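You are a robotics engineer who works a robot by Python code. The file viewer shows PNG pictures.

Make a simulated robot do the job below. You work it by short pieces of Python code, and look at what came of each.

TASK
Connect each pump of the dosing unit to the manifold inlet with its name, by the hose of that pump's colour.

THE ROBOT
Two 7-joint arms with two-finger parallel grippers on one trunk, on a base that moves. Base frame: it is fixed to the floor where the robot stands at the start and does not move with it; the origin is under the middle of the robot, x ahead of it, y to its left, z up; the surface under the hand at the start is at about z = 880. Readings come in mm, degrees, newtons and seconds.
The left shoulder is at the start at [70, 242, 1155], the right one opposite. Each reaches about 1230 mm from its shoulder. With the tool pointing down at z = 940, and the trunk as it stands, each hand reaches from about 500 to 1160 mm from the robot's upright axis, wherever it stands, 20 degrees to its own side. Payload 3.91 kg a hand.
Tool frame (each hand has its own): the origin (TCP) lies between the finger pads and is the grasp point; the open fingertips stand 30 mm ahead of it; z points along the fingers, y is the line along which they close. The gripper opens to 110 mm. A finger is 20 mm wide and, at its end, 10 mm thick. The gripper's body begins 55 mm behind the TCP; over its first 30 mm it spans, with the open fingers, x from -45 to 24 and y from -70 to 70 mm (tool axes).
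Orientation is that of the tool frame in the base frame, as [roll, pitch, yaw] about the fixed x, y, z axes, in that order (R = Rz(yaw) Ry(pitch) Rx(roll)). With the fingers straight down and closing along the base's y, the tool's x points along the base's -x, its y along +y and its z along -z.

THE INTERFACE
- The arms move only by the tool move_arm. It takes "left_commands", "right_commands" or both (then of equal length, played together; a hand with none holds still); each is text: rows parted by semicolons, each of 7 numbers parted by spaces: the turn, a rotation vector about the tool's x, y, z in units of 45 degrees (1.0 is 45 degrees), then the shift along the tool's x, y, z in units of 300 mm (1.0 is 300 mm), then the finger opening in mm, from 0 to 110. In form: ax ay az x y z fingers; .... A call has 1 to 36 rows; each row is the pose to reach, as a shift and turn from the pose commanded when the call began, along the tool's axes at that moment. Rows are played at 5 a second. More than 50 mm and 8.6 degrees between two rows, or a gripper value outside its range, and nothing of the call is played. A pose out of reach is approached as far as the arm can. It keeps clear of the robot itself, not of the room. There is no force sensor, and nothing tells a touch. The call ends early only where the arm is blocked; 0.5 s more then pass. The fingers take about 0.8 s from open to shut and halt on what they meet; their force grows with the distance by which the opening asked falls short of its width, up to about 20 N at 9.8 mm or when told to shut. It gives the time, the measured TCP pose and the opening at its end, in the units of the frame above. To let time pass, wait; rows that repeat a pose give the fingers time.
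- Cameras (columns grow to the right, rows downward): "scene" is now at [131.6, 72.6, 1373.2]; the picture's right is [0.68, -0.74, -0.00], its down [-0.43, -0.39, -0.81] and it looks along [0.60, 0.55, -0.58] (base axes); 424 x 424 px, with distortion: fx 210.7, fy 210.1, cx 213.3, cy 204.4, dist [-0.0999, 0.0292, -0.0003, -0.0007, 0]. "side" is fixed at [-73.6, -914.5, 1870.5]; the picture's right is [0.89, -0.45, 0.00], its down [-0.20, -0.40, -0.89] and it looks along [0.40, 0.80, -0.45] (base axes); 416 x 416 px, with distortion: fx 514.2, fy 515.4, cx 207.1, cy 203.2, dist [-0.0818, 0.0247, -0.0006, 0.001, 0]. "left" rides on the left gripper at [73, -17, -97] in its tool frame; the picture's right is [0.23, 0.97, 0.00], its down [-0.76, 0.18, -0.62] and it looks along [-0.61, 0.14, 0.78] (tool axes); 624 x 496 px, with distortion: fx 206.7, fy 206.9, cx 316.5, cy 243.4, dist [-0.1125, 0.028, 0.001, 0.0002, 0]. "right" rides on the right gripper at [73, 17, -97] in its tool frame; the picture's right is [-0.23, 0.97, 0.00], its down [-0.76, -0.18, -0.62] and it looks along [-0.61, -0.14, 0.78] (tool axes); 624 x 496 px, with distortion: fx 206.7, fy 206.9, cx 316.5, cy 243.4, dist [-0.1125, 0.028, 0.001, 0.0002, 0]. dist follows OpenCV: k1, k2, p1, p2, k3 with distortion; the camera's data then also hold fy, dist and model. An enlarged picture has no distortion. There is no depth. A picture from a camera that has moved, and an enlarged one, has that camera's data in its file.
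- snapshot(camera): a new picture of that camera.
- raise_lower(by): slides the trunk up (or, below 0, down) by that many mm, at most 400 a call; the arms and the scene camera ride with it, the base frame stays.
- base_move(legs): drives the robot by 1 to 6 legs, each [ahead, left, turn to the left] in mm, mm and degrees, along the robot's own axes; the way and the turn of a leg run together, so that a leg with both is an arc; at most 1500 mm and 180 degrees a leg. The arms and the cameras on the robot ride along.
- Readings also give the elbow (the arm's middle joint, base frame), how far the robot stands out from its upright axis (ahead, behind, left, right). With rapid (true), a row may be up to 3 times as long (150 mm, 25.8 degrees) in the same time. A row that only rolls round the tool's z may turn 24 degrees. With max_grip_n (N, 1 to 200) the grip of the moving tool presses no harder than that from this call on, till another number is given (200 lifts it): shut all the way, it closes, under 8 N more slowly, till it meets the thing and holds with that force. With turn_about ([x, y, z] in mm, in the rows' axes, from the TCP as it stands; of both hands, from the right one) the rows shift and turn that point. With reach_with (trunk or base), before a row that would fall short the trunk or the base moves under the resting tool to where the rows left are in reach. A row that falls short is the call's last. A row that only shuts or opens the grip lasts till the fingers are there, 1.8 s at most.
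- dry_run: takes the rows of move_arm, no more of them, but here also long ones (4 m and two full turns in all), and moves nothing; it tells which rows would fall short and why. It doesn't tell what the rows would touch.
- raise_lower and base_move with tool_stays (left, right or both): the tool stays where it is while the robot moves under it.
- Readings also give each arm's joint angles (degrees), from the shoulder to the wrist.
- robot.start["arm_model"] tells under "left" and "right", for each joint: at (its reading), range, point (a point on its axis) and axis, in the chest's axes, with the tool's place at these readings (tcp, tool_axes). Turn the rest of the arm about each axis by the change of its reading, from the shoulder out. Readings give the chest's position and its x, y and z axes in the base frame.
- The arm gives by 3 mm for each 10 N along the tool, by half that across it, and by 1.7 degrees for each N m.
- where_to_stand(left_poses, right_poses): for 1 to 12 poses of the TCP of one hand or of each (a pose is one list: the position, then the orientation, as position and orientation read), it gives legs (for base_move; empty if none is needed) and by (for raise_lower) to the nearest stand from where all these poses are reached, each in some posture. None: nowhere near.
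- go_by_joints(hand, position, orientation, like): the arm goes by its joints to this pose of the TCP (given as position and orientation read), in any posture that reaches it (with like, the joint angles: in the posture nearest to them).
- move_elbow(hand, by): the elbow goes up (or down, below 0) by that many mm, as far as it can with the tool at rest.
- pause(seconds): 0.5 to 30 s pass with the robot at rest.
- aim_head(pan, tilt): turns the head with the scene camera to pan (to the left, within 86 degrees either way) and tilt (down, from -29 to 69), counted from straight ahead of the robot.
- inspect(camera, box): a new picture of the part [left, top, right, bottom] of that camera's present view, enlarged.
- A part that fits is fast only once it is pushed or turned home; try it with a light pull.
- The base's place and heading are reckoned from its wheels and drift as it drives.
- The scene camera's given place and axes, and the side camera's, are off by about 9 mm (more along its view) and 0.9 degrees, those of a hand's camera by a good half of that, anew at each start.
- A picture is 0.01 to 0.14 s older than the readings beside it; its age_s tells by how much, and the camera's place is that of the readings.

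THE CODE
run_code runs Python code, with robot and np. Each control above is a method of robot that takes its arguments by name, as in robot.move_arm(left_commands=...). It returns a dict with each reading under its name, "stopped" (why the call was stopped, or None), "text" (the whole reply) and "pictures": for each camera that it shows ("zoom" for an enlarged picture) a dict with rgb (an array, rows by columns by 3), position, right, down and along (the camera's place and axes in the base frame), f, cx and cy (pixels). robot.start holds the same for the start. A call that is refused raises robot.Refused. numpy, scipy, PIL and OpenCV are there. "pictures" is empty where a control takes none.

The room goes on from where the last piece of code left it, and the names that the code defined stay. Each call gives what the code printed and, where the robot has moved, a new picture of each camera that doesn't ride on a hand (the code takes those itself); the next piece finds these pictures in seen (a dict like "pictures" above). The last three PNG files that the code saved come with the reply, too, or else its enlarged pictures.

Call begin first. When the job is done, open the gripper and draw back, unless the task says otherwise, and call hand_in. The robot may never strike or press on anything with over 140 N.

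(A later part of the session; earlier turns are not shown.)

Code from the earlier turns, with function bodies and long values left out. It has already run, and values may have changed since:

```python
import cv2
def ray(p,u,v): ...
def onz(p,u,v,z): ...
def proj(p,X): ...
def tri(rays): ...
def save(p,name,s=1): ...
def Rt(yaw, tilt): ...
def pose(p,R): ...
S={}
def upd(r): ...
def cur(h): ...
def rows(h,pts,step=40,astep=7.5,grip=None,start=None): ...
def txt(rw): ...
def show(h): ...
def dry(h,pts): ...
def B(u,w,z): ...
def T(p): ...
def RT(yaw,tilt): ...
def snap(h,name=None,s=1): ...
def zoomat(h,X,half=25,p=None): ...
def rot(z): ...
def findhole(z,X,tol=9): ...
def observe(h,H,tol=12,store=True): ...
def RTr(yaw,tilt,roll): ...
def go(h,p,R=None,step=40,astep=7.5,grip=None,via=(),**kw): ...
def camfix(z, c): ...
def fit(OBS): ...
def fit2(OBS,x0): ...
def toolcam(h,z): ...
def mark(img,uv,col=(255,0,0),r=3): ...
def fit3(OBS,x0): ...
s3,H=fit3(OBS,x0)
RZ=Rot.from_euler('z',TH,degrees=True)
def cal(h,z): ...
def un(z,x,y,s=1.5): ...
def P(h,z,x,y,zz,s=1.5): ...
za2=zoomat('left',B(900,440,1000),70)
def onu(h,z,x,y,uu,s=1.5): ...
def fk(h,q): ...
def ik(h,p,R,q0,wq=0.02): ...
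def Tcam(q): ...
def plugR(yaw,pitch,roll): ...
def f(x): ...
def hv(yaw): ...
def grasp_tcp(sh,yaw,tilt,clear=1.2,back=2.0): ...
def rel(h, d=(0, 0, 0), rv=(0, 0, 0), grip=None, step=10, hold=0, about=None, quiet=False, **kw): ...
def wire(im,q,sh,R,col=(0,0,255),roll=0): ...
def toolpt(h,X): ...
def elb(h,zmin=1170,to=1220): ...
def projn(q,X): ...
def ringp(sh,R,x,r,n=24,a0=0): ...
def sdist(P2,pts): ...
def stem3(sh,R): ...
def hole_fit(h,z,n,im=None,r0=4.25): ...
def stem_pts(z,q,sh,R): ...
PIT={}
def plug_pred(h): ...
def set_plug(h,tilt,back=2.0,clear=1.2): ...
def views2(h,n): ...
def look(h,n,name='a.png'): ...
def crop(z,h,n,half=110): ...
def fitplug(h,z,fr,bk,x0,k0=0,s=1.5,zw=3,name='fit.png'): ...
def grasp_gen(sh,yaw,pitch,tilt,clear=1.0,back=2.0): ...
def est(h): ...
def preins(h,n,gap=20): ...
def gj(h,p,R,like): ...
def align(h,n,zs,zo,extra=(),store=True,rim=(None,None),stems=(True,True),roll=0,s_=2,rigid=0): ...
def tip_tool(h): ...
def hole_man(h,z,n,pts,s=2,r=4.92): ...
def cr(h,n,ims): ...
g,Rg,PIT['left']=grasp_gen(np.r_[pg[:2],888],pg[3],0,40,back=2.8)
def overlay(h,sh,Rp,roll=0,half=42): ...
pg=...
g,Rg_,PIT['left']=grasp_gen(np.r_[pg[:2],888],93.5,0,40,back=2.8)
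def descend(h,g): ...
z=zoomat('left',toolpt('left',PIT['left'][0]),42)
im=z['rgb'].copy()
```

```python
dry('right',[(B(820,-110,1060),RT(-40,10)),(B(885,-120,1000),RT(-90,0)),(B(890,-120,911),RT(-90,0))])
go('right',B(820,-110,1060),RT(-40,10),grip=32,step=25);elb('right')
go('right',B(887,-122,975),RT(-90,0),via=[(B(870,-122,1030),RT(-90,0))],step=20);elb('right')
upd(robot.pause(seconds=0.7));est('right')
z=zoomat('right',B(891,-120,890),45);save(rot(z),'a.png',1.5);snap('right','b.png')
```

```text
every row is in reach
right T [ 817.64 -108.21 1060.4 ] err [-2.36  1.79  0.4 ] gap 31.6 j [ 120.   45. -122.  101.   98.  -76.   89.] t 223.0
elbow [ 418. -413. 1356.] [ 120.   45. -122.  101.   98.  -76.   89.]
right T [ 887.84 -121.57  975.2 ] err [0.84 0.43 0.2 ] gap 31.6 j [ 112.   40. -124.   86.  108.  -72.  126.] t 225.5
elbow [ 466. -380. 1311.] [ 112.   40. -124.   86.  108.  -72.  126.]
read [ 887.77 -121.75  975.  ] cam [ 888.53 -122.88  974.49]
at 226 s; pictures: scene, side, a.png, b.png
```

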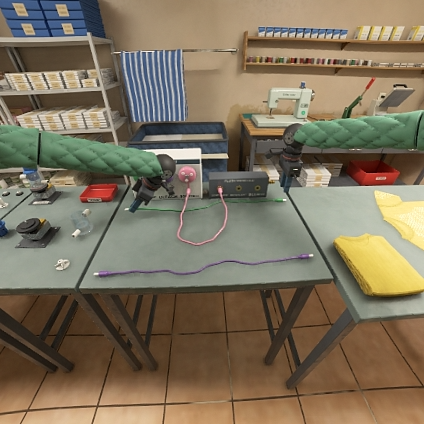

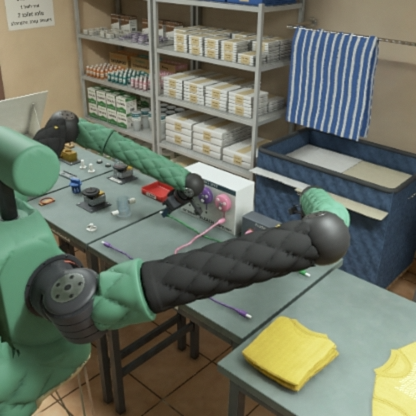

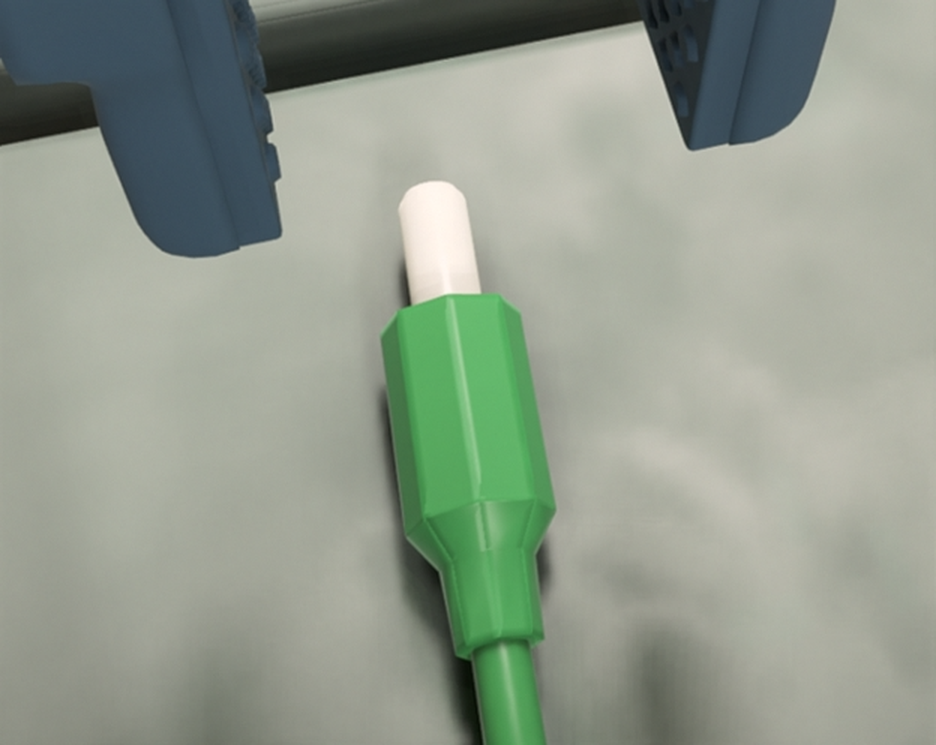

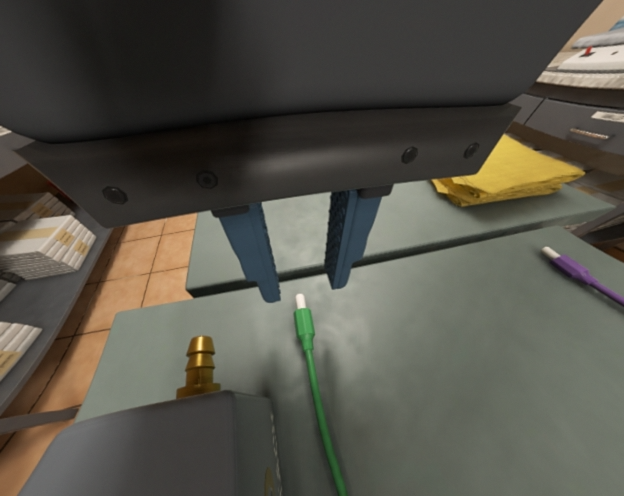

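```python
pg=fitplug('right',z,[(381,337),(400,308),(449,294),(498,294),(521,315)],[(405,537),(425,516),(482,501),(535,499),(555,511)],[891,-125,888,-90,0,0])
pf=snap('right');print('manifold top corner',onu('right',pf,232,393,927,s=1))
print(toolcam('right',pf)['position'])
```

```text
plug [ 890.63 -125.68  887.85  -93.51   -1.05    0.66] res 0.917627687375444
manifold top corner [927.   -63.9  976.94]
[ 68.09  12.35 -89.09]
at 226 s; pictures: fit.png
```

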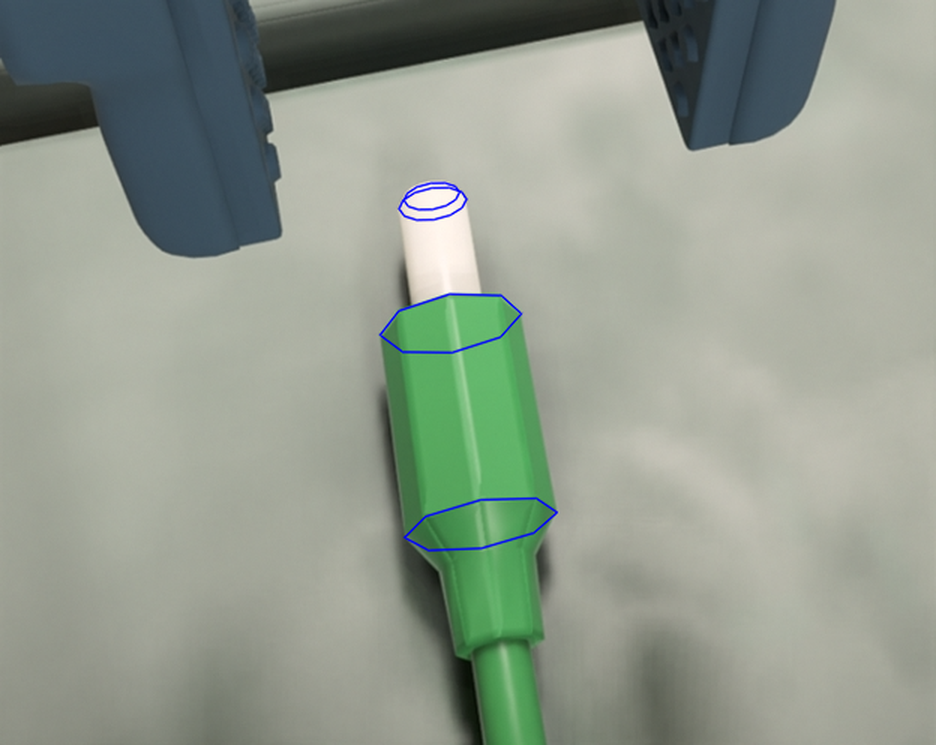

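```python
go('right',B(890.5,-118,940),RT(-91,-6),step=10)
rel('right',np.array([890.6,-118,913])-est('right'),step=6)
rel('right',grip=0,hold=4)
rel('right',[0,0,12],step=4)
rel('right',[-100,15,0],step=10)
rel('right',[0,0,-11],step=4);est('right')
rel('right',grip=34,hold=3)
rel('right',[0,0,70],step=12)
sc=robot.inspect(camera='scene',box=[80,150,340,300])['pictures']['zoom'];save(sc,'c.png',2)
```

```text
right T [ 890.91 -119.43  937.8 ] err [ 0.41 -1.43 -2.2 ] gap 31.6 j [ 108.   42. -122.   86.  110.  -68.  125.] t 227.5
read [ 890.91 -119.43  937.8 ] cam [ 892.12 -117.52  939.45]
right T [ 889.36 -119.58  913.1 ] moved [ -1.56  -0.15 -24.7 ] gap 31.6 t 229.5
right T [ 889.73 -119.72  913.3 ] moved [ 0.37 -0.14  0.2 ] gap 15.0 t 231.1
right T [ 891.11 -119.19  924.1 ] moved [ 1.39  0.54 10.8 ] gap 15.0 t 232.2
right T [ 791.46 -105.51  926.  ] moved [-99.65  13.68   1.9 ] gap 15.0 t 234.8
right T [ 790.06 -104.97  914.3 ] moved [ -1.4    0.54 -11.7 ] gap 15.0 t 235.7
read [ 790.06 -104.97  914.3 ] cam [ 791.   -103.87  914.68]
right T [ 790.02 -104.52  914.5 ] moved [-0.04  0.45  0.2 ] gap 33.7 t 236.9
right T [ 788.42 -102.83  984.  ] moved [-1.6   1.69 69.5 ] gap 33.7 t 238.7
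at 239 s; pictures: scene, side, c.png
```

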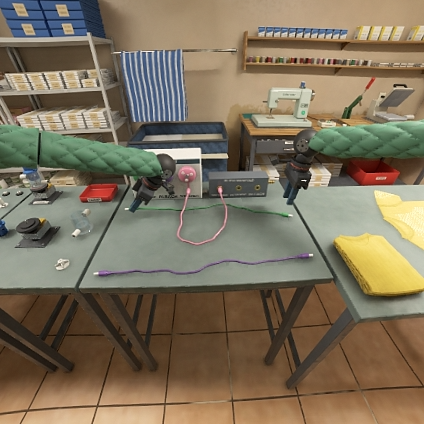

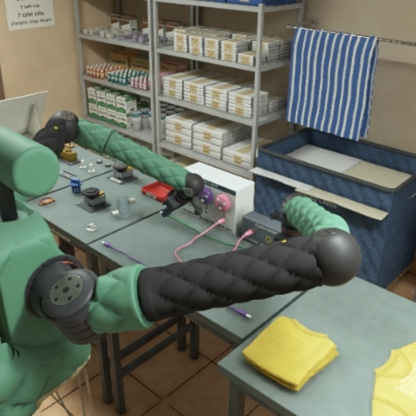

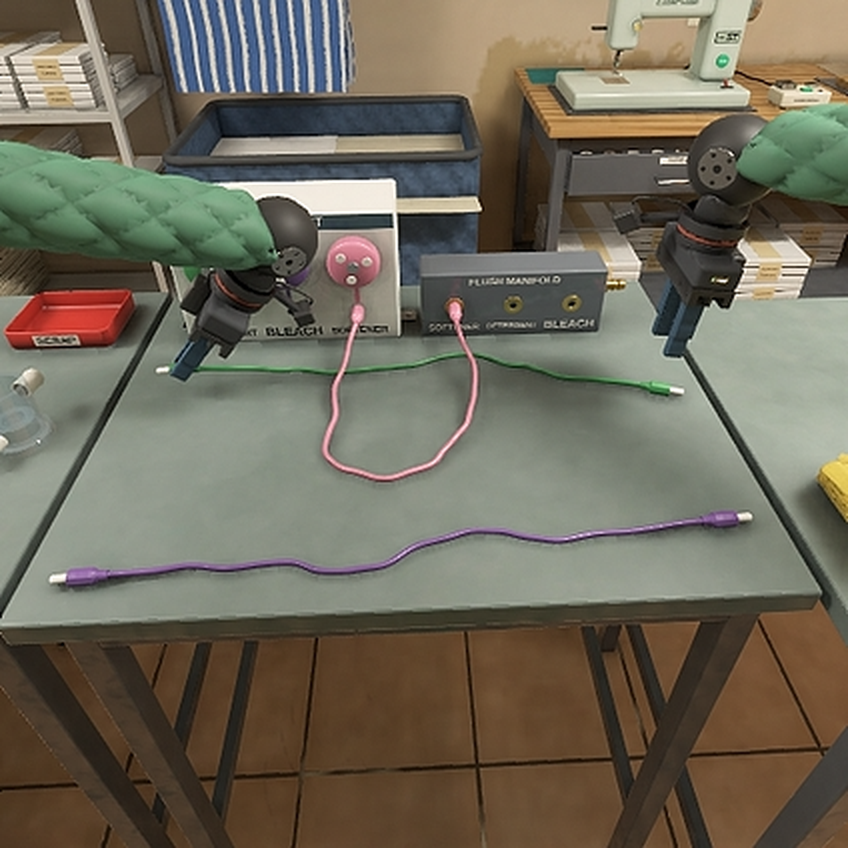

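```python
p,R=preins('left','pD',22);print(T(p))
go('left',p,R,via=[(B(828,452,955),RT(50,40))],step=15,astep=5);elb('left')
go('right',B(770,20,1060),RT(-10,30),step=25,grip=110);elb('right')
go('right',B(790,200,1040),RT(60,52),step=25);elb('right')
go('right',B(806,262,1003),RT(72,58),step=20);elb('right')
zs,zo=views2('left','pD');save(rot(zs),'a.png',2);save(rot(zo),'b.png',2)
```

```text
[856.15 449.15 952.13]
left T [854.89 449.88 954.  ] err [-1.26  0.73  1.87] gap 14.5 j [ 110.   51. -122.  112.   53.  -55.   80.] t 243.5
elbow [ 447.  830. 1274.] [ 110.   51. -122.  112.   53.  -55.   80.]
right T [ 771.35   17.69 1058.6 ] err [ 1.35 -2.31 -1.4 ] gap 110.0 j [ 124.   40. -125.  117.   76.  -65.   88.] t 247.1
elbow [ 431. -375. 1396.] [ 124.   40. -125.  117.   76.  -65.   88.]
right T [ 788.64  202.55 1039.4 ] err [-1.36  2.55 -0.6 ] gap 110.0 j [ 114.   36. -121.  112.   85.  -17.   21.] t 250.3
elbow [ 484. -345. 1340.] [ 114.   36. -121.  112.   85.  -17.   21.]
right T [ 805.65  260.83 1002.7 ] err [-0.35 -1.17 -0.3 ] gap 110.0 j [ 100.   34. -108.  105.  106.  -18.  -14.] t 251.8
elbow [ 525. -324. 1233.] [ 100.   34. -108.  105.  106.  -18.  -14.]
at 252 s; pictures: scene, side, a.png, b.png
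```

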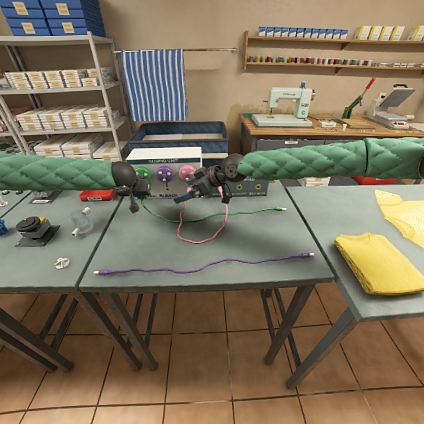

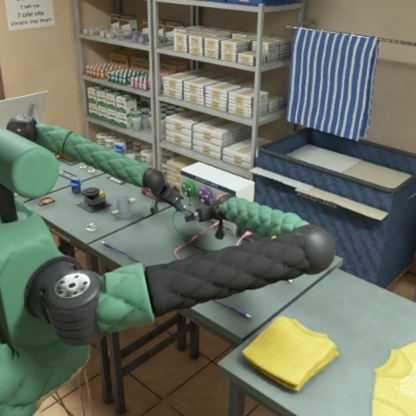

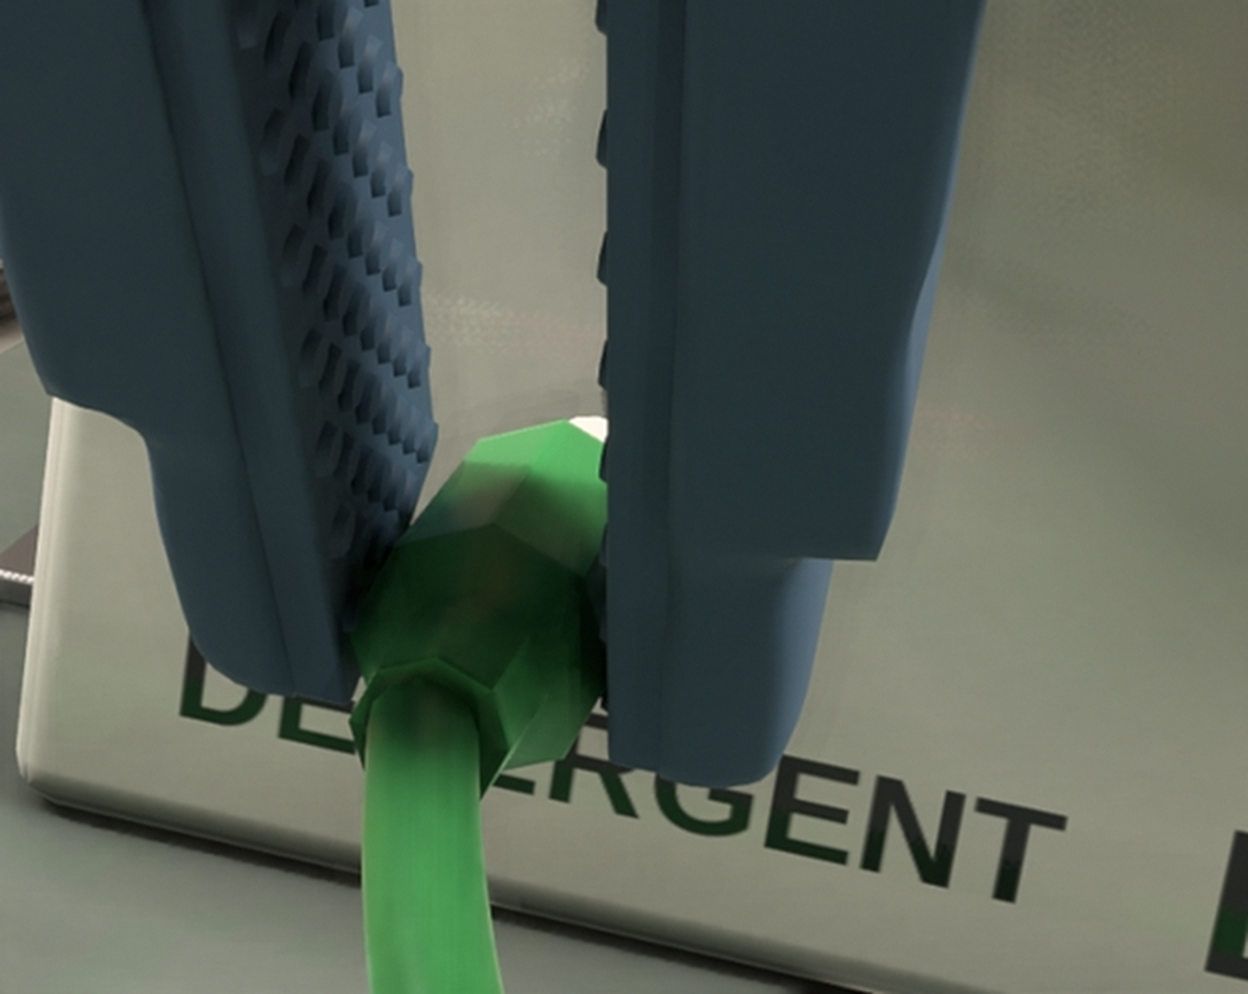

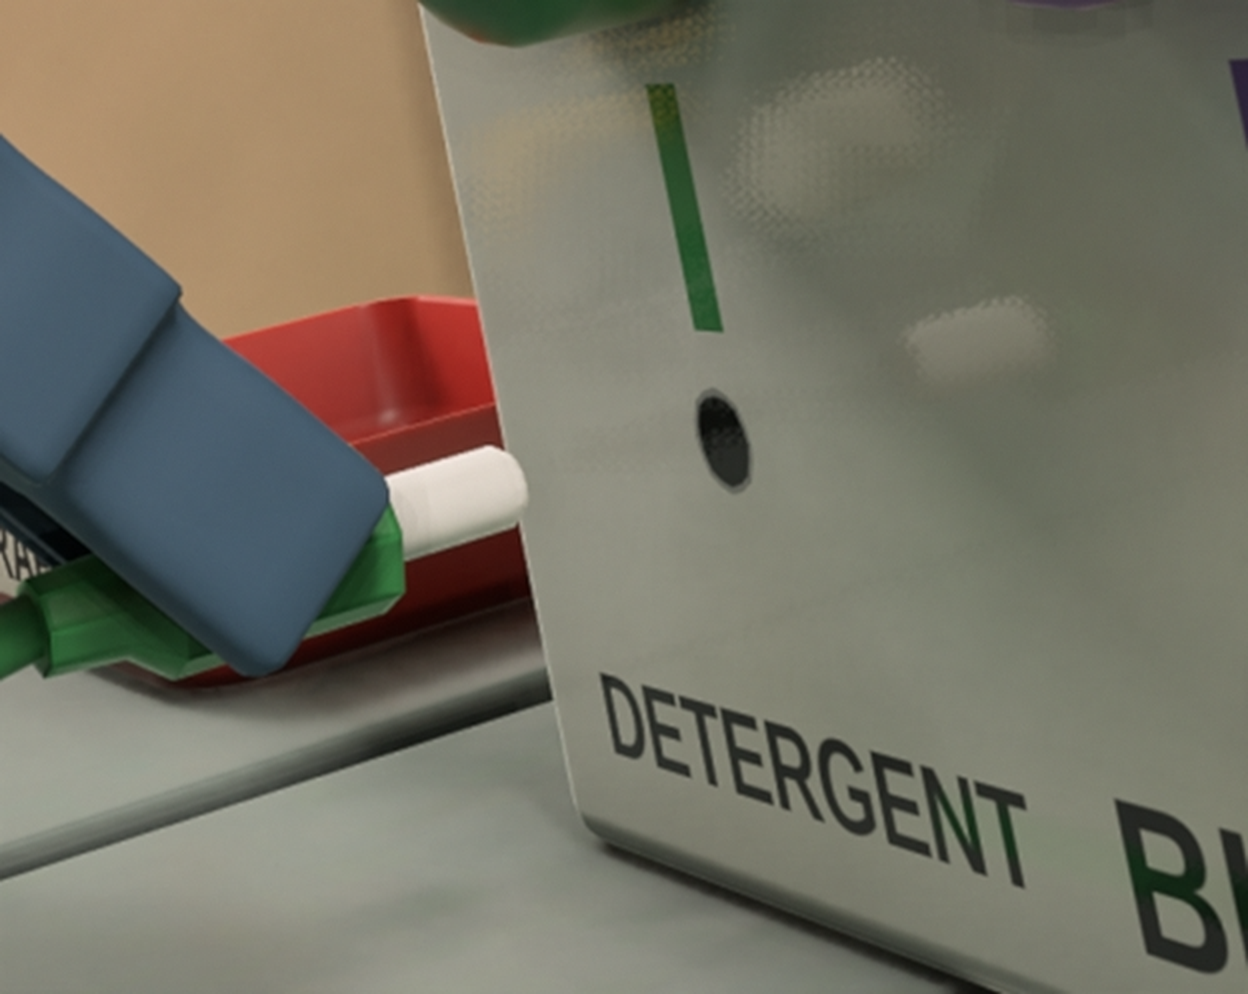

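```python
def lm_none(h,z,n,s=2):
    q=Tcam(cal(h,z));u,v=projn(q,T(H[n]))[0];Hh,W=z['rgb'].shape[:2];return {(0,0,0):((W-1-u+.5)*s-.5,(Hh-1-v+.5)*s-.5)}
d,an=align('left','pD',zs,zo,rim=(lm_none('left',zs,'pD'),None),stems=(False,True),roll=0,
 extra=[(0,0,1,(478,438)),(0,0,2,(564,420)),(0,-22,0,(351,632)),(0,-22,1,(396,546)),(0,-22,2,(493,524)),(0,-22,5,(563,759)),(1,0,4,(404,563)),(1,0,5,(403,597)),(1,0,6,(384,613)),(1,-22,6,(178,679))])
```

```text
left landmark shift mm [0. 0.]
right hole n 48 inl 48 shift mm [0.96 0.04] r 4.46
tip to hole [22.76 -2.18 -2.7 ] yaw,pitch,roll [ 1.01  4.58 -1.61] pred diff [ 1.89 -0.18  0.25] pred ang 0.28 0.0
PIT [-10.1    0.49  36.38]
at 252 s; pictures: fit.png
```

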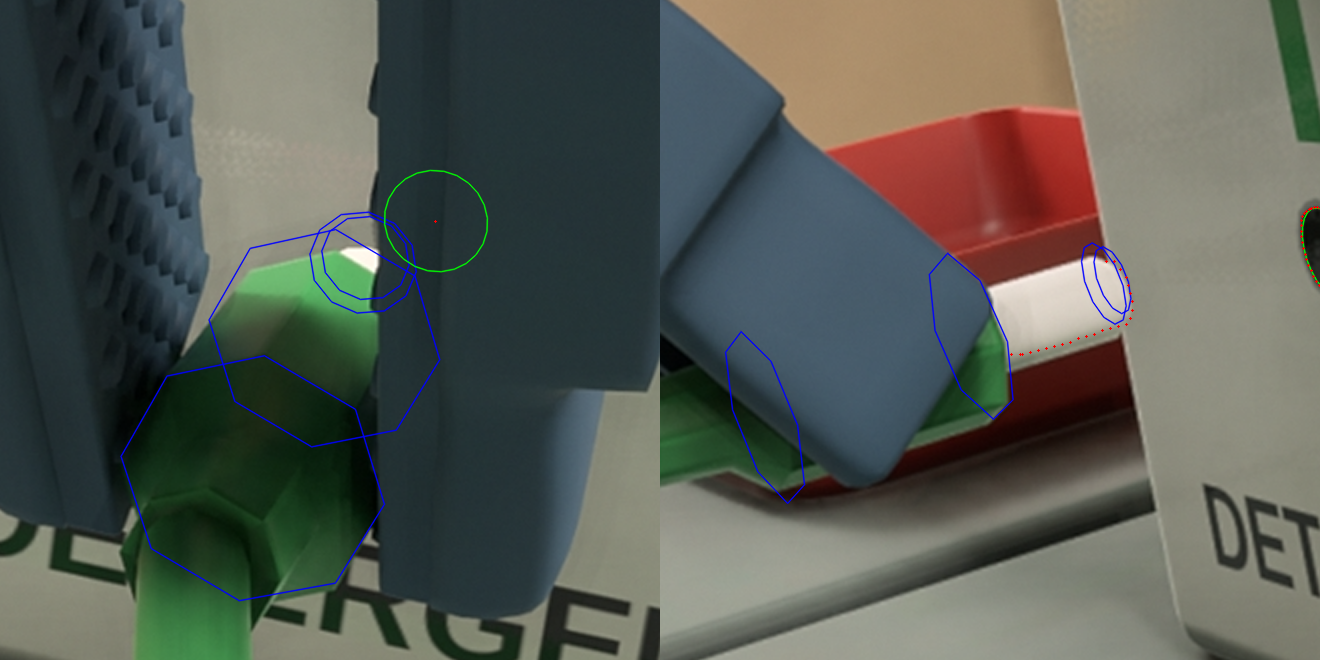

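```python
_sp=stem_pts
MAN={}
def stem_pts(z,q,sh,R):
    if id(z) in MAN: return np.array([un(z,*p,2) for p in MAN[id(z)]]*8)
    pts=_sp(z,q,sh,R)
    # leave out the shaded underside
    ax=projn(q,np.array([sh,sh+R.apply([16,0,0]),sh+R.apply([8,0,-4])]));t=(ax[1]-ax[0])/np.linalg.norm(ax[1]-ax[0]);nn=np.array([-t[1],t[0]])
    if (ax[2]-ax[0])@nn<0: nn=-nn
    c=(pts-ax[0])@nn;return pts[c<c.min()+0.8*(c.max()-c.min())]
_,_,PIT['left']=grasp_gen(np.r_[pg[:2],888],93.5,0,40,back=2.8)
MAN={id(zo):[(395,475),(440,461),(488,446),(508,453),(521,470),(528,495),(524,515),(515,527),(460,544),(410,560)]}
d,an=align('left','pD',zs,zo,rim=(lm_none('left',zs,'pD'),None),stems=(False,True),roll=0,
 extra=[(0,0,1,(478,438)),(0,0,2,(564,420)),(0,-22,0,(351,632)),(0,-22,1,(396,546)),(0,-22,2,(493,524)),(0,-22,5,(563,759)),(1,0,4,(404,563)),(1,0,5,(403,597)),(1,0,6,(384,613)),(1,-22,6,(178,679))])
```

```text
left landmark shift mm [0. 0.]
right hole n 48 inl 48 shift mm [0.96 0.04] r 4.46
tip to hole [22.97 -1.98 -1.49] yaw,pitch,roll [ 0.78  2.77 -1.87] pred diff [ 1.65 -0.33 -0.45] pred ang 0.28 0.0
PIT [-9.47  0.35 36.76]
at 252 s; pictures: fit.png
```

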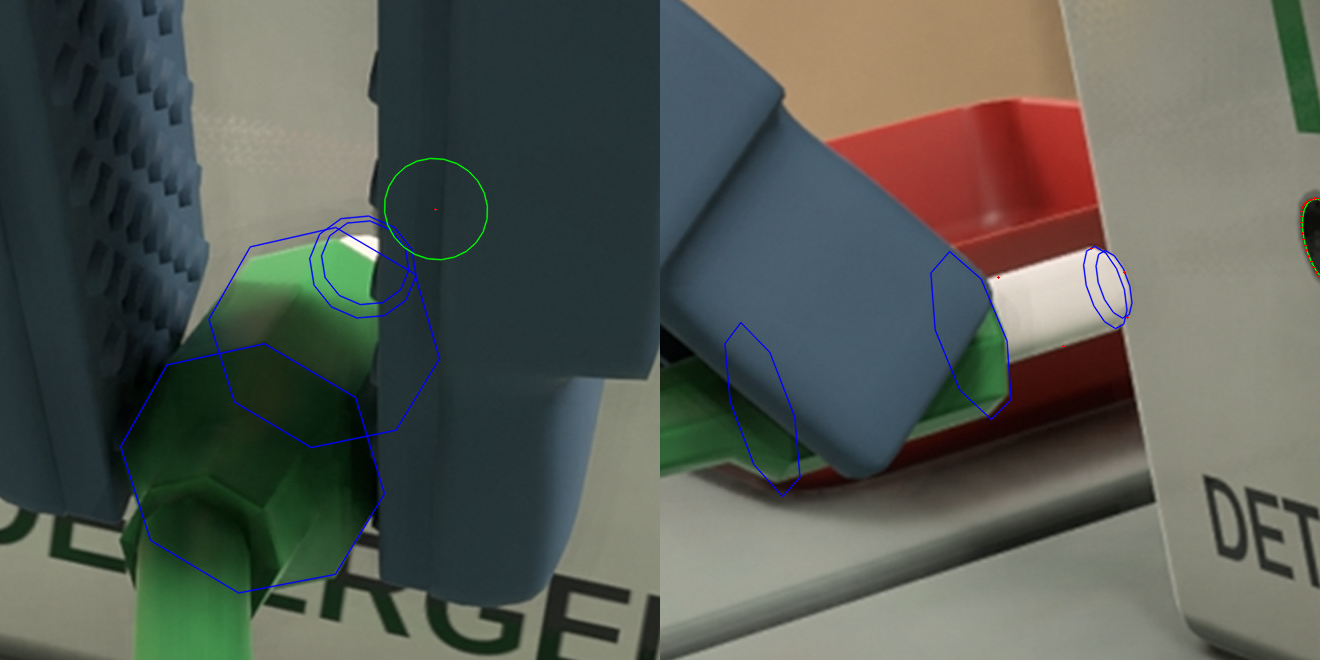

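```python
def rect(q,img,n,w0,w1,z0,z1,res=0.15):
    X=T(H[n]);ww,zz=np.meshgrid(np.arange(w0,w1,-res),np.arange(z0,z1,-res))
    uv=projn(q,np.c_[np.full(ww.size,X[0]+0.8),X[1]+ww.ravel(),X[2]+zz.ravel()])
    g=img.astype(np.float32).mean(2);return cv2.remap(g,uv[:,0].reshape(ww.shape).astype(np.float32),uv[:,1].reshape(ww.shape).astype(np.float32),cv2.INTER_LINEAR)
REF={n:hole_fit('left',za2,n,r0=4.35)[0] for n in('pD','pB')}
def text_lm(h,z,n,w0,w1,z0=-28,z1=-42,s=2):
    q=Tcam(cal(h,z));m=5
    A=rect(REF[n],za2['rgb'],n,w0,w1,z0,z1);Bm=rect(q,z['rgb'],n,w0+m,w1-m,z0+m,z1-m)
    hp=lambda a:cv2.GaussianBlur(a,(0,0),2)-cv2.GaussianBlur(a,(0,0),15)
    c=cv2.matchTemplate(hp(Bm),hp(A),cv2.TM_CCOEFF_NORMED);_,mx,_,(x,y)=cv2.minMaxLoc(c)
    dw,dz=m-x*0.15,m-y*0.15;print('text match',round(mx,2),dw,dz)
    k=np.array([0.8,(w0+w1)/2,(z0+z1)/2]);u,v=projn(q,T(H[n])+k+[0,dw,dz])[0];Hh,W=z['rgb'].shape[:2]
    return {tuple(k):((W-1-u+.5)*s-.5,(Hh-1-v+.5)*s-.5)}
_,_,PIT['left']=grasp_gen(np.r_[pg[:2],888],93.5,0,40,back=2.8)
d,an=align('left','pD',zs,zo,rim=(text_lm('left',zs,'pD',-18,-42),None),stems=(False,True),roll=0,
 extra=[(0,0,1,(478,438)),(0,0,2,(564,420)),(0,-22,0,(351,632)),(0,-22,1,(396,546)),(0,-22,2,(493,524)),(0,-22,5,(563,759)),(1,0,4,(404,563)),(1,0,5,(403,597)),(1,0,6,(384,613)),(1,-22,6,(178,679))])
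```

```text
left hole n 48 inl 48 shift mm [ 0.43 -1.47] r 4.33
left hole n 48 inl 48 shift mm [ 0.04 -1.48] r 4.41
text match 0.97 -0.25 -1.4500000000000002
left landmark shift mm [ 0.01 -1.35]
right hole n 48 inl 48 shift mm [0.96 0.04] r 4.46
tip to hole [22.82 -2.08 -1.26] yaw,pitch,roll [ 0.63  0.53 -1.99] pred diff [ 1.78 -0.18 -0.06] pred ang 0.28 0.0
PIT [-8.79  0.27 37.39]
at 252 s; pictures: fit.png
```

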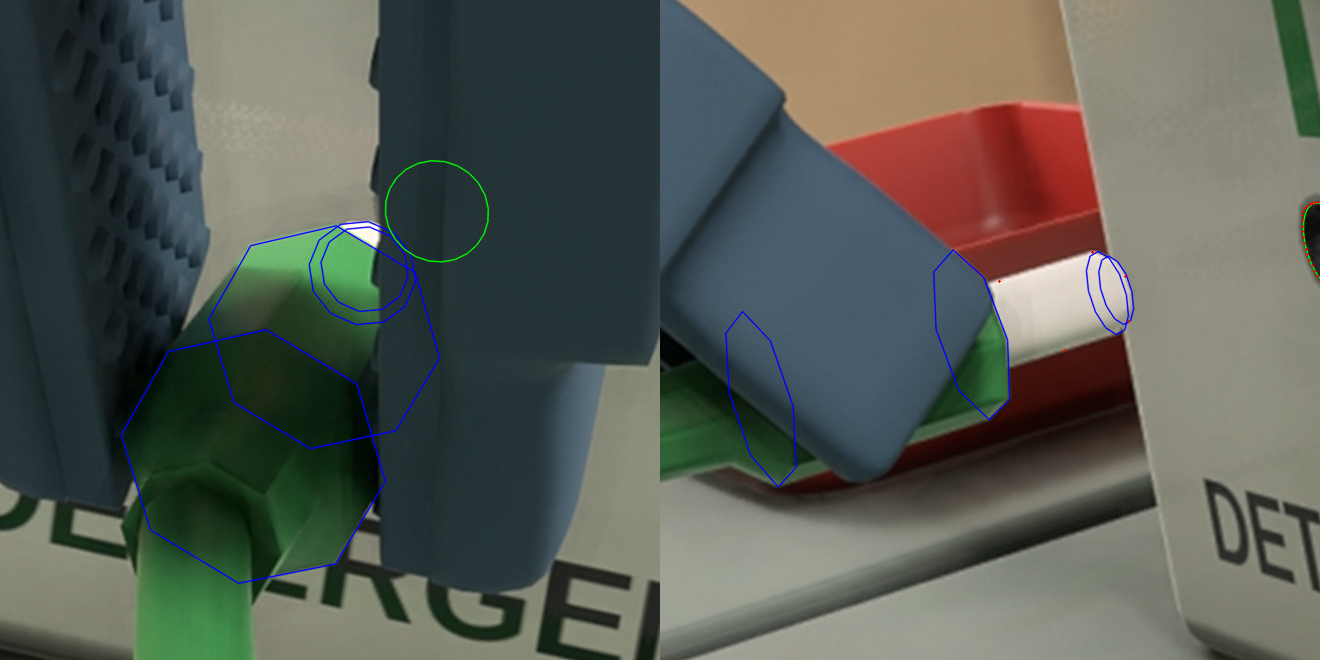

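```python
MAN={}
rel('left',[16.5,-2.1,-1.3],step=4)
zs,zo=views2('left','pD')
d,an=align('left','pD',zs,zo,rim=(text_lm('left',zs,'pD',-18,-42),None),stems=(False,True),roll=0,rigid=2,store=False)
```

```text
left T [871.16 449.28 954.3 ] moved [17.61 -1.86  1.  ] gap 14.5 t 254.5
text match 0.81 -0.7000000000000002 0.7999999999999998
left landmark shift mm [-0.82  0.55]
right hole n 48 inl 48 shift mm [ 0.98 -0.03] r 4.47
tip to hole [ 6.95  0.06 -1.58] yaw,pitch,roll [ 0.69  0.45 -1.95] pred diff [-1.11 -0.8   0.37] pred ang 0.74 0.52
at 256 s; pictures: scene, side, fit.png
```

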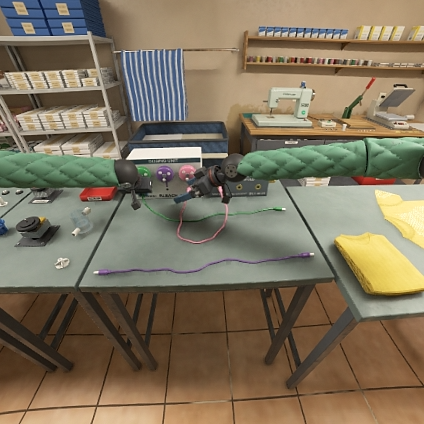

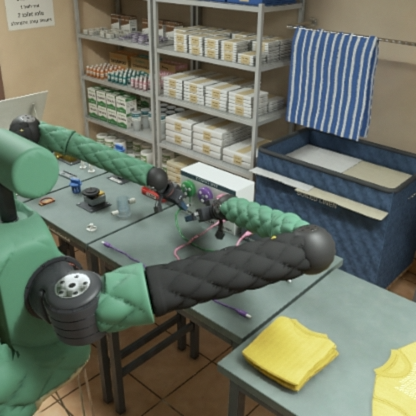

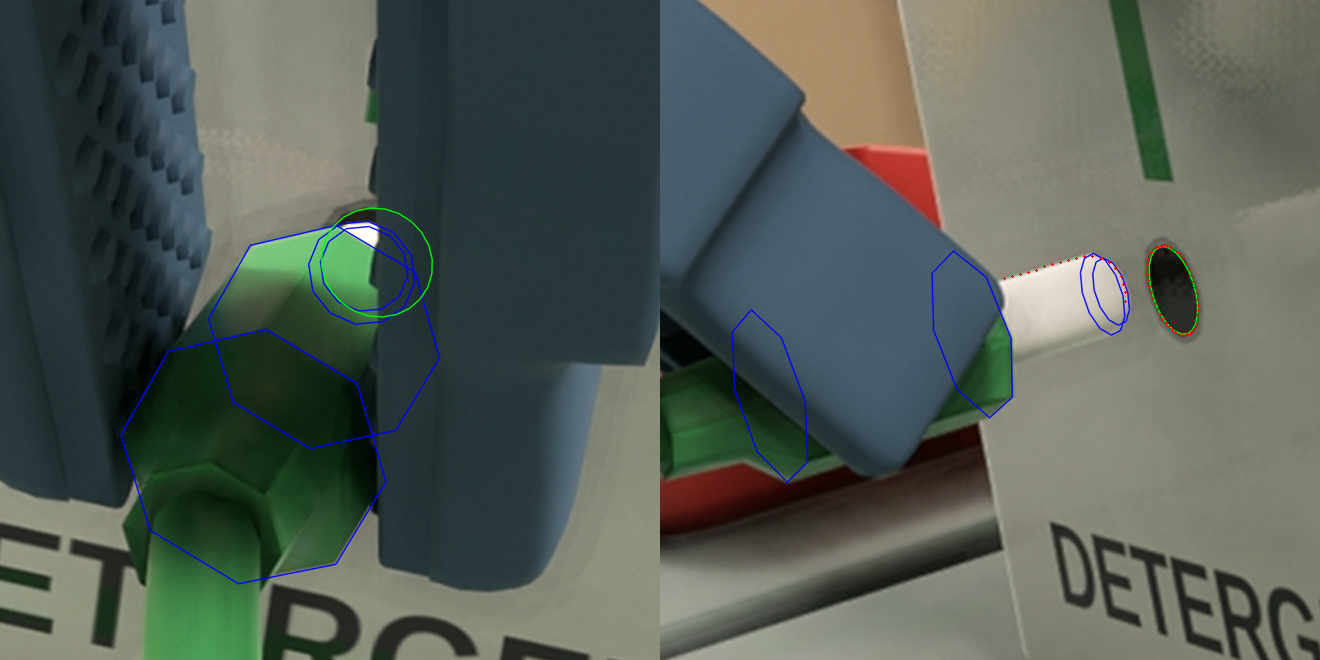

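```python
rel('left',[5,0,-1.5],step=2)
zs,zo=look('left','pD');save(crop(zo,'right','pD'),'b.png',2)
```

```text
left T [877.   448.85 951.6 ] moved [ 5.71 -0.49 -2.2 ] gap 14.4 t 259.8
TCP [876.94 448.98 951.5 ] shoulder [907.7  449.34 928.51]
at 261 s; pictures: scene, side, a.png, b.png
```

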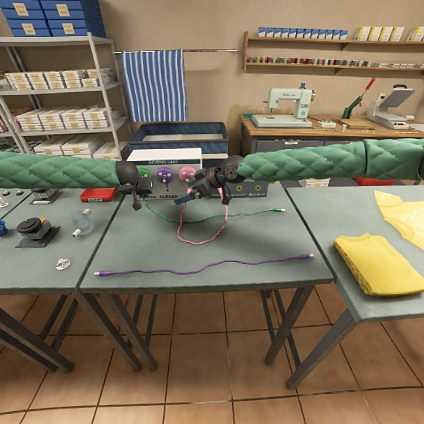

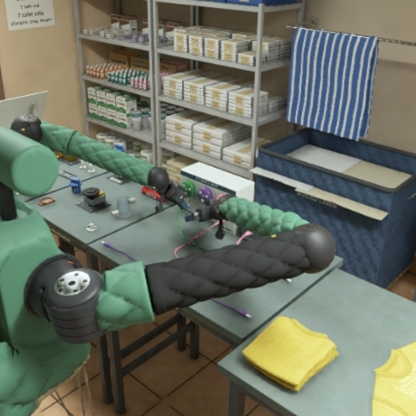

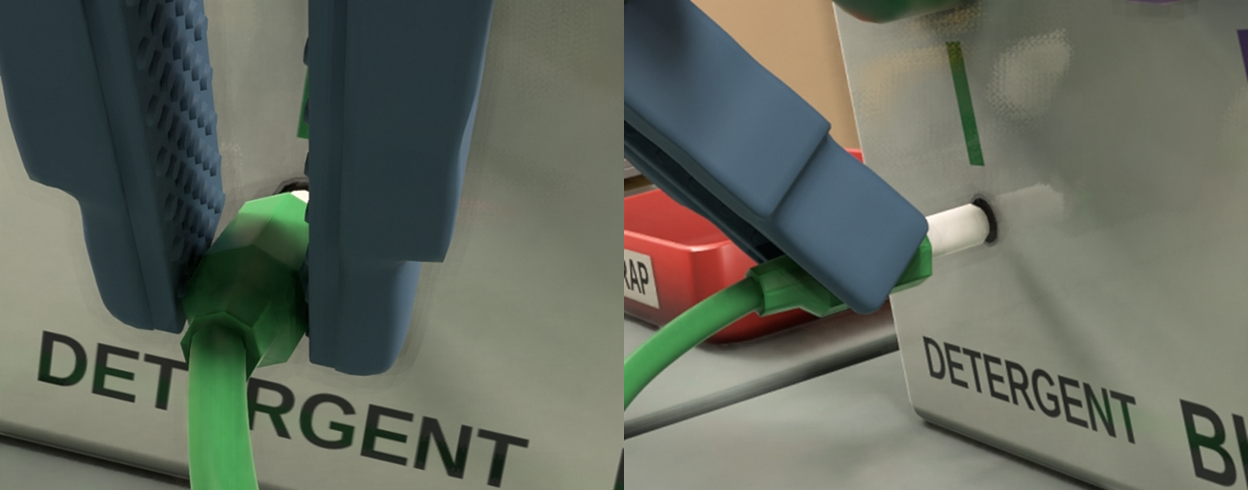

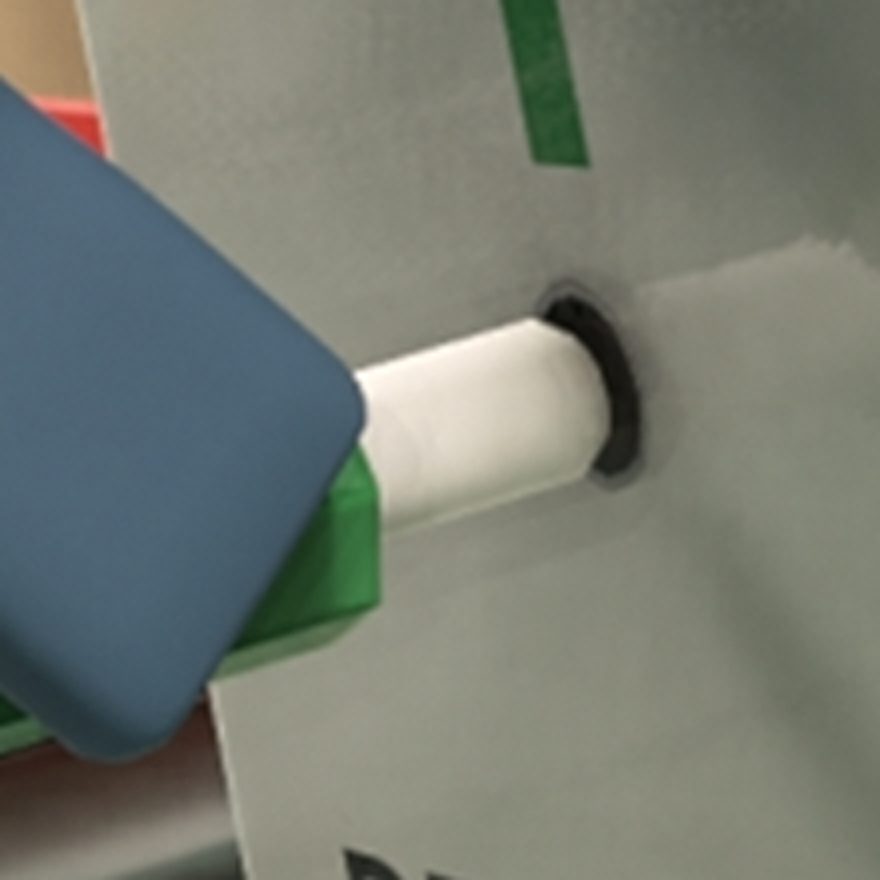

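```python
rel('left',[10,0,0.2],step=1.5)
zs,zo=look('left','pD')
save(rot(zoomat('right',B(895,450,985),55)),'b.png',1.5)
```

```text
left T [886.32 449.12 952.  ] moved [9.38 0.13 0.5 ] gap 14.5 t 266.1
TCP [886.41 449.08 952.  ] shoulder [917.17 449.57 929.01]
at 267 s; pictures: scene, side, a.png, b.png
```

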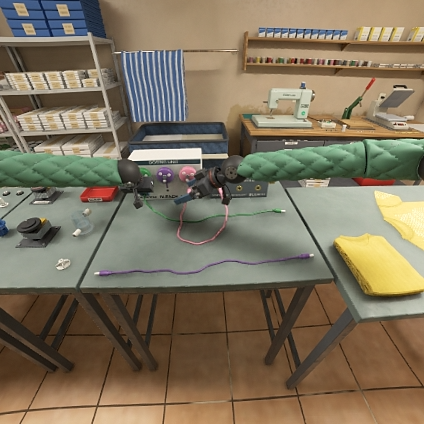

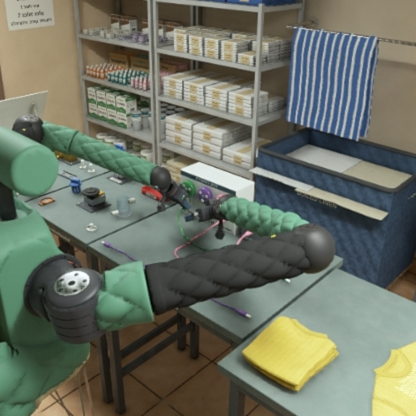

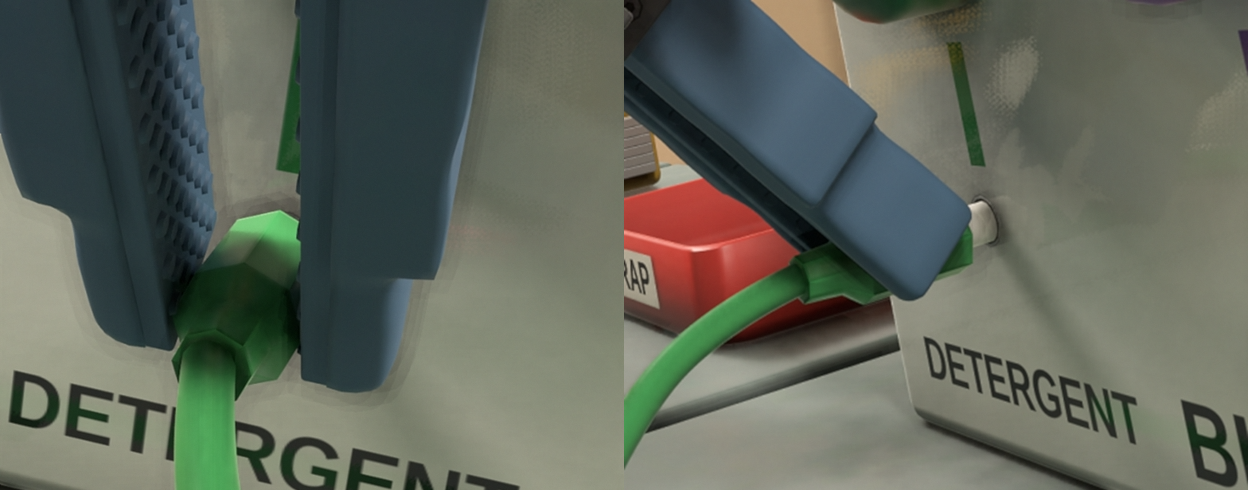

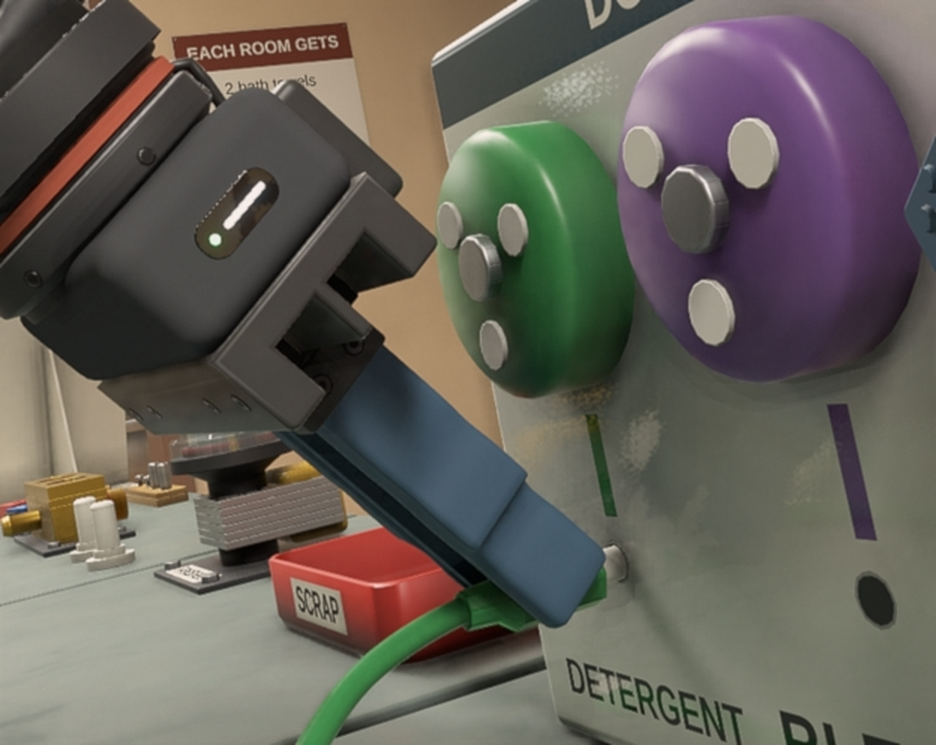

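```python
ims=[]
rel('left',[12,0,0],step=1.5,hold=3);cr('left','pD',ims)
rel('left',[3,0,0],step=1,hold=3);cr('left','pD',ims)
rel('left',[-11,0,0],step=1.5,hold=3);cr('left','pD',ims)
rel('left',[3.5,0,0],step=2)
save(np.hstack(ims),'b.png')
```

```text
left T [894.51 448.96 951.  ] moved [ 8.1  -0.12 -1.  ] gap 14.5 t 268.9
TCP [894.51 448.96 951.  ] shoulder [924.99 449.51 927.63]
left T [896.41 448.87 953.9 ] moved [ 1.9  -0.09  2.9 ] gap 14.4 t 270.7
TCP [896.41 448.87 953.9 ] shoulder [926.84 449.3  930.48]
left T [893.74 449.47 951.9 ] moved [-2.66  0.6  -2.  ] gap 14.4 t 273.5
TCP [893.65 449.51 951.9 ] shoulder [924.57 449.93 929.12]
left T [893.74 449.47 952.2 ] moved [ 0.09 -0.04  0.3 ] gap 14.4 t 274.7
at 275 s; pictures: scene, side, a.png, b.png
```

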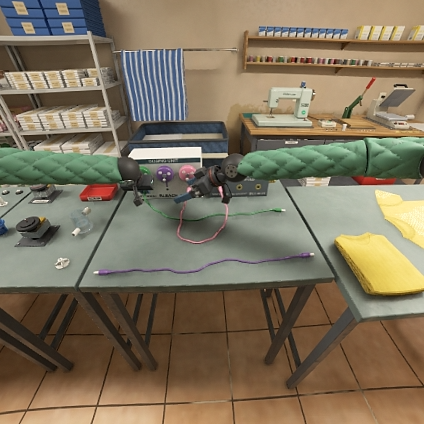

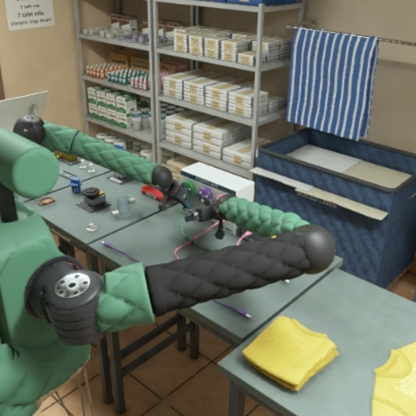

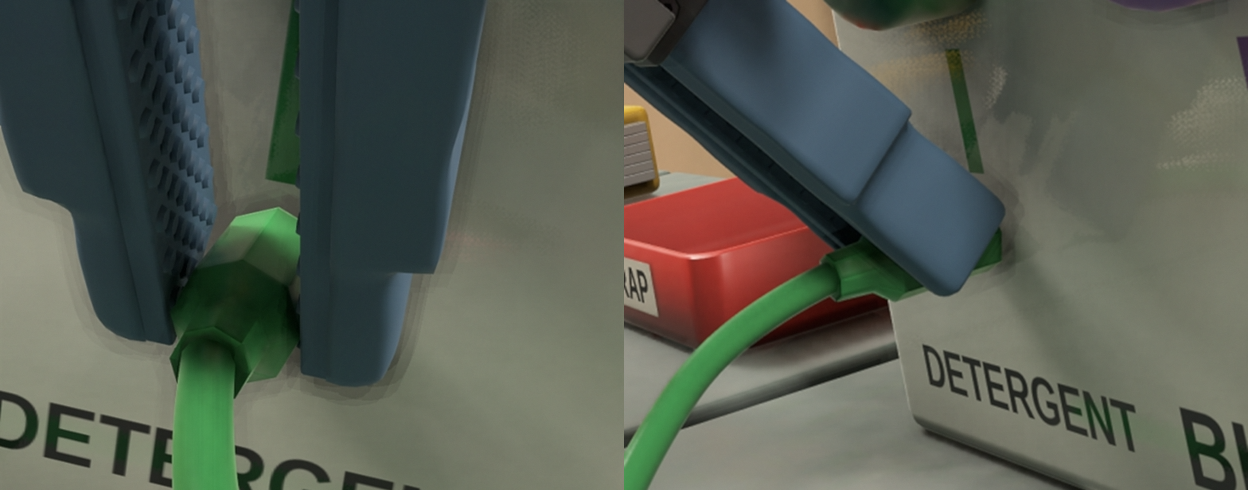

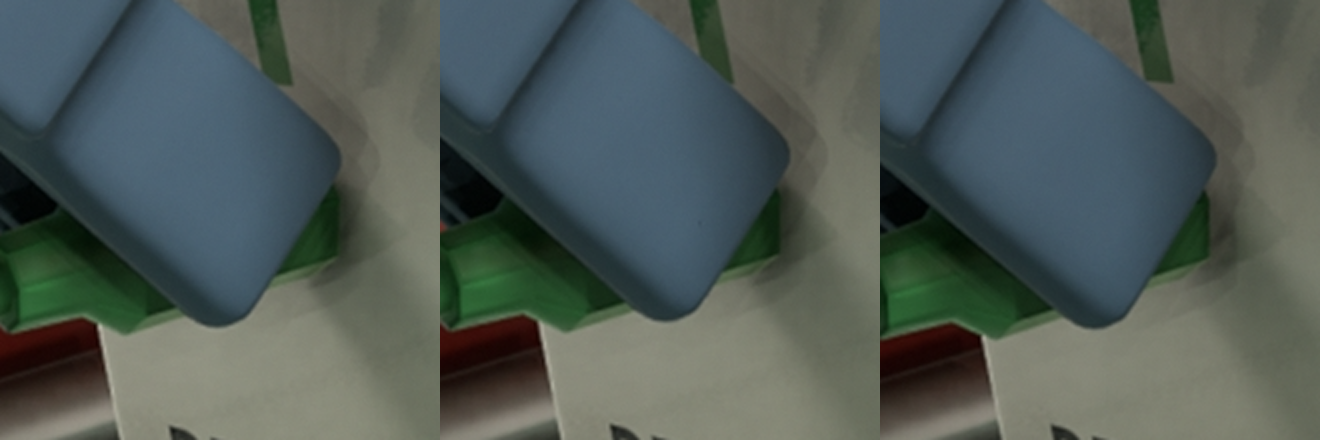

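```python
ims=[];cr('left','pD',ims)
rel('left',[7.5,0,0],step=1.5,hold=3);cr('left','pD',ims)
rel('left',[-6,0,0],step=1.5,hold=1)
rel('left',grip=32,hold=3)
rel('left',[-35,0,45],step=10)
upd(robot.pause(seconds=1))
zo=zoomat('right',H['pD']-B(12,0,0),30);ims.append(crop(zo,'right','pD'));save(np.hstack(ims),'b.png');save(rot(zo),'a.png',2)
```

```text
TCP [893.74 449.47 952.2 ] shoulder [924.54 449.82 929.26]
left T [895.91 448.42 952.6 ] moved [ 2.17 -1.05  0.4 ] gap 14.5 t 276.8
TCP [895.97 448.29 952.6 ] shoulder [926.36 448.84 929.13]
left T [895.69 448.4  952.2 ] moved [-0.28  0.11 -0.4 ] gap 14.5 t 278.4
left T [896.42 447.79 951.1 ] moved [ 0.73 -0.6  -1.1 ] gap 31.4 t 279.6
left T [860.72 448.06 997.7 ] moved [-35.7    0.26  46.6 ] gap 31.4 t 281.3
at 282 s; pictures: scene, side, b.png, a.png
```

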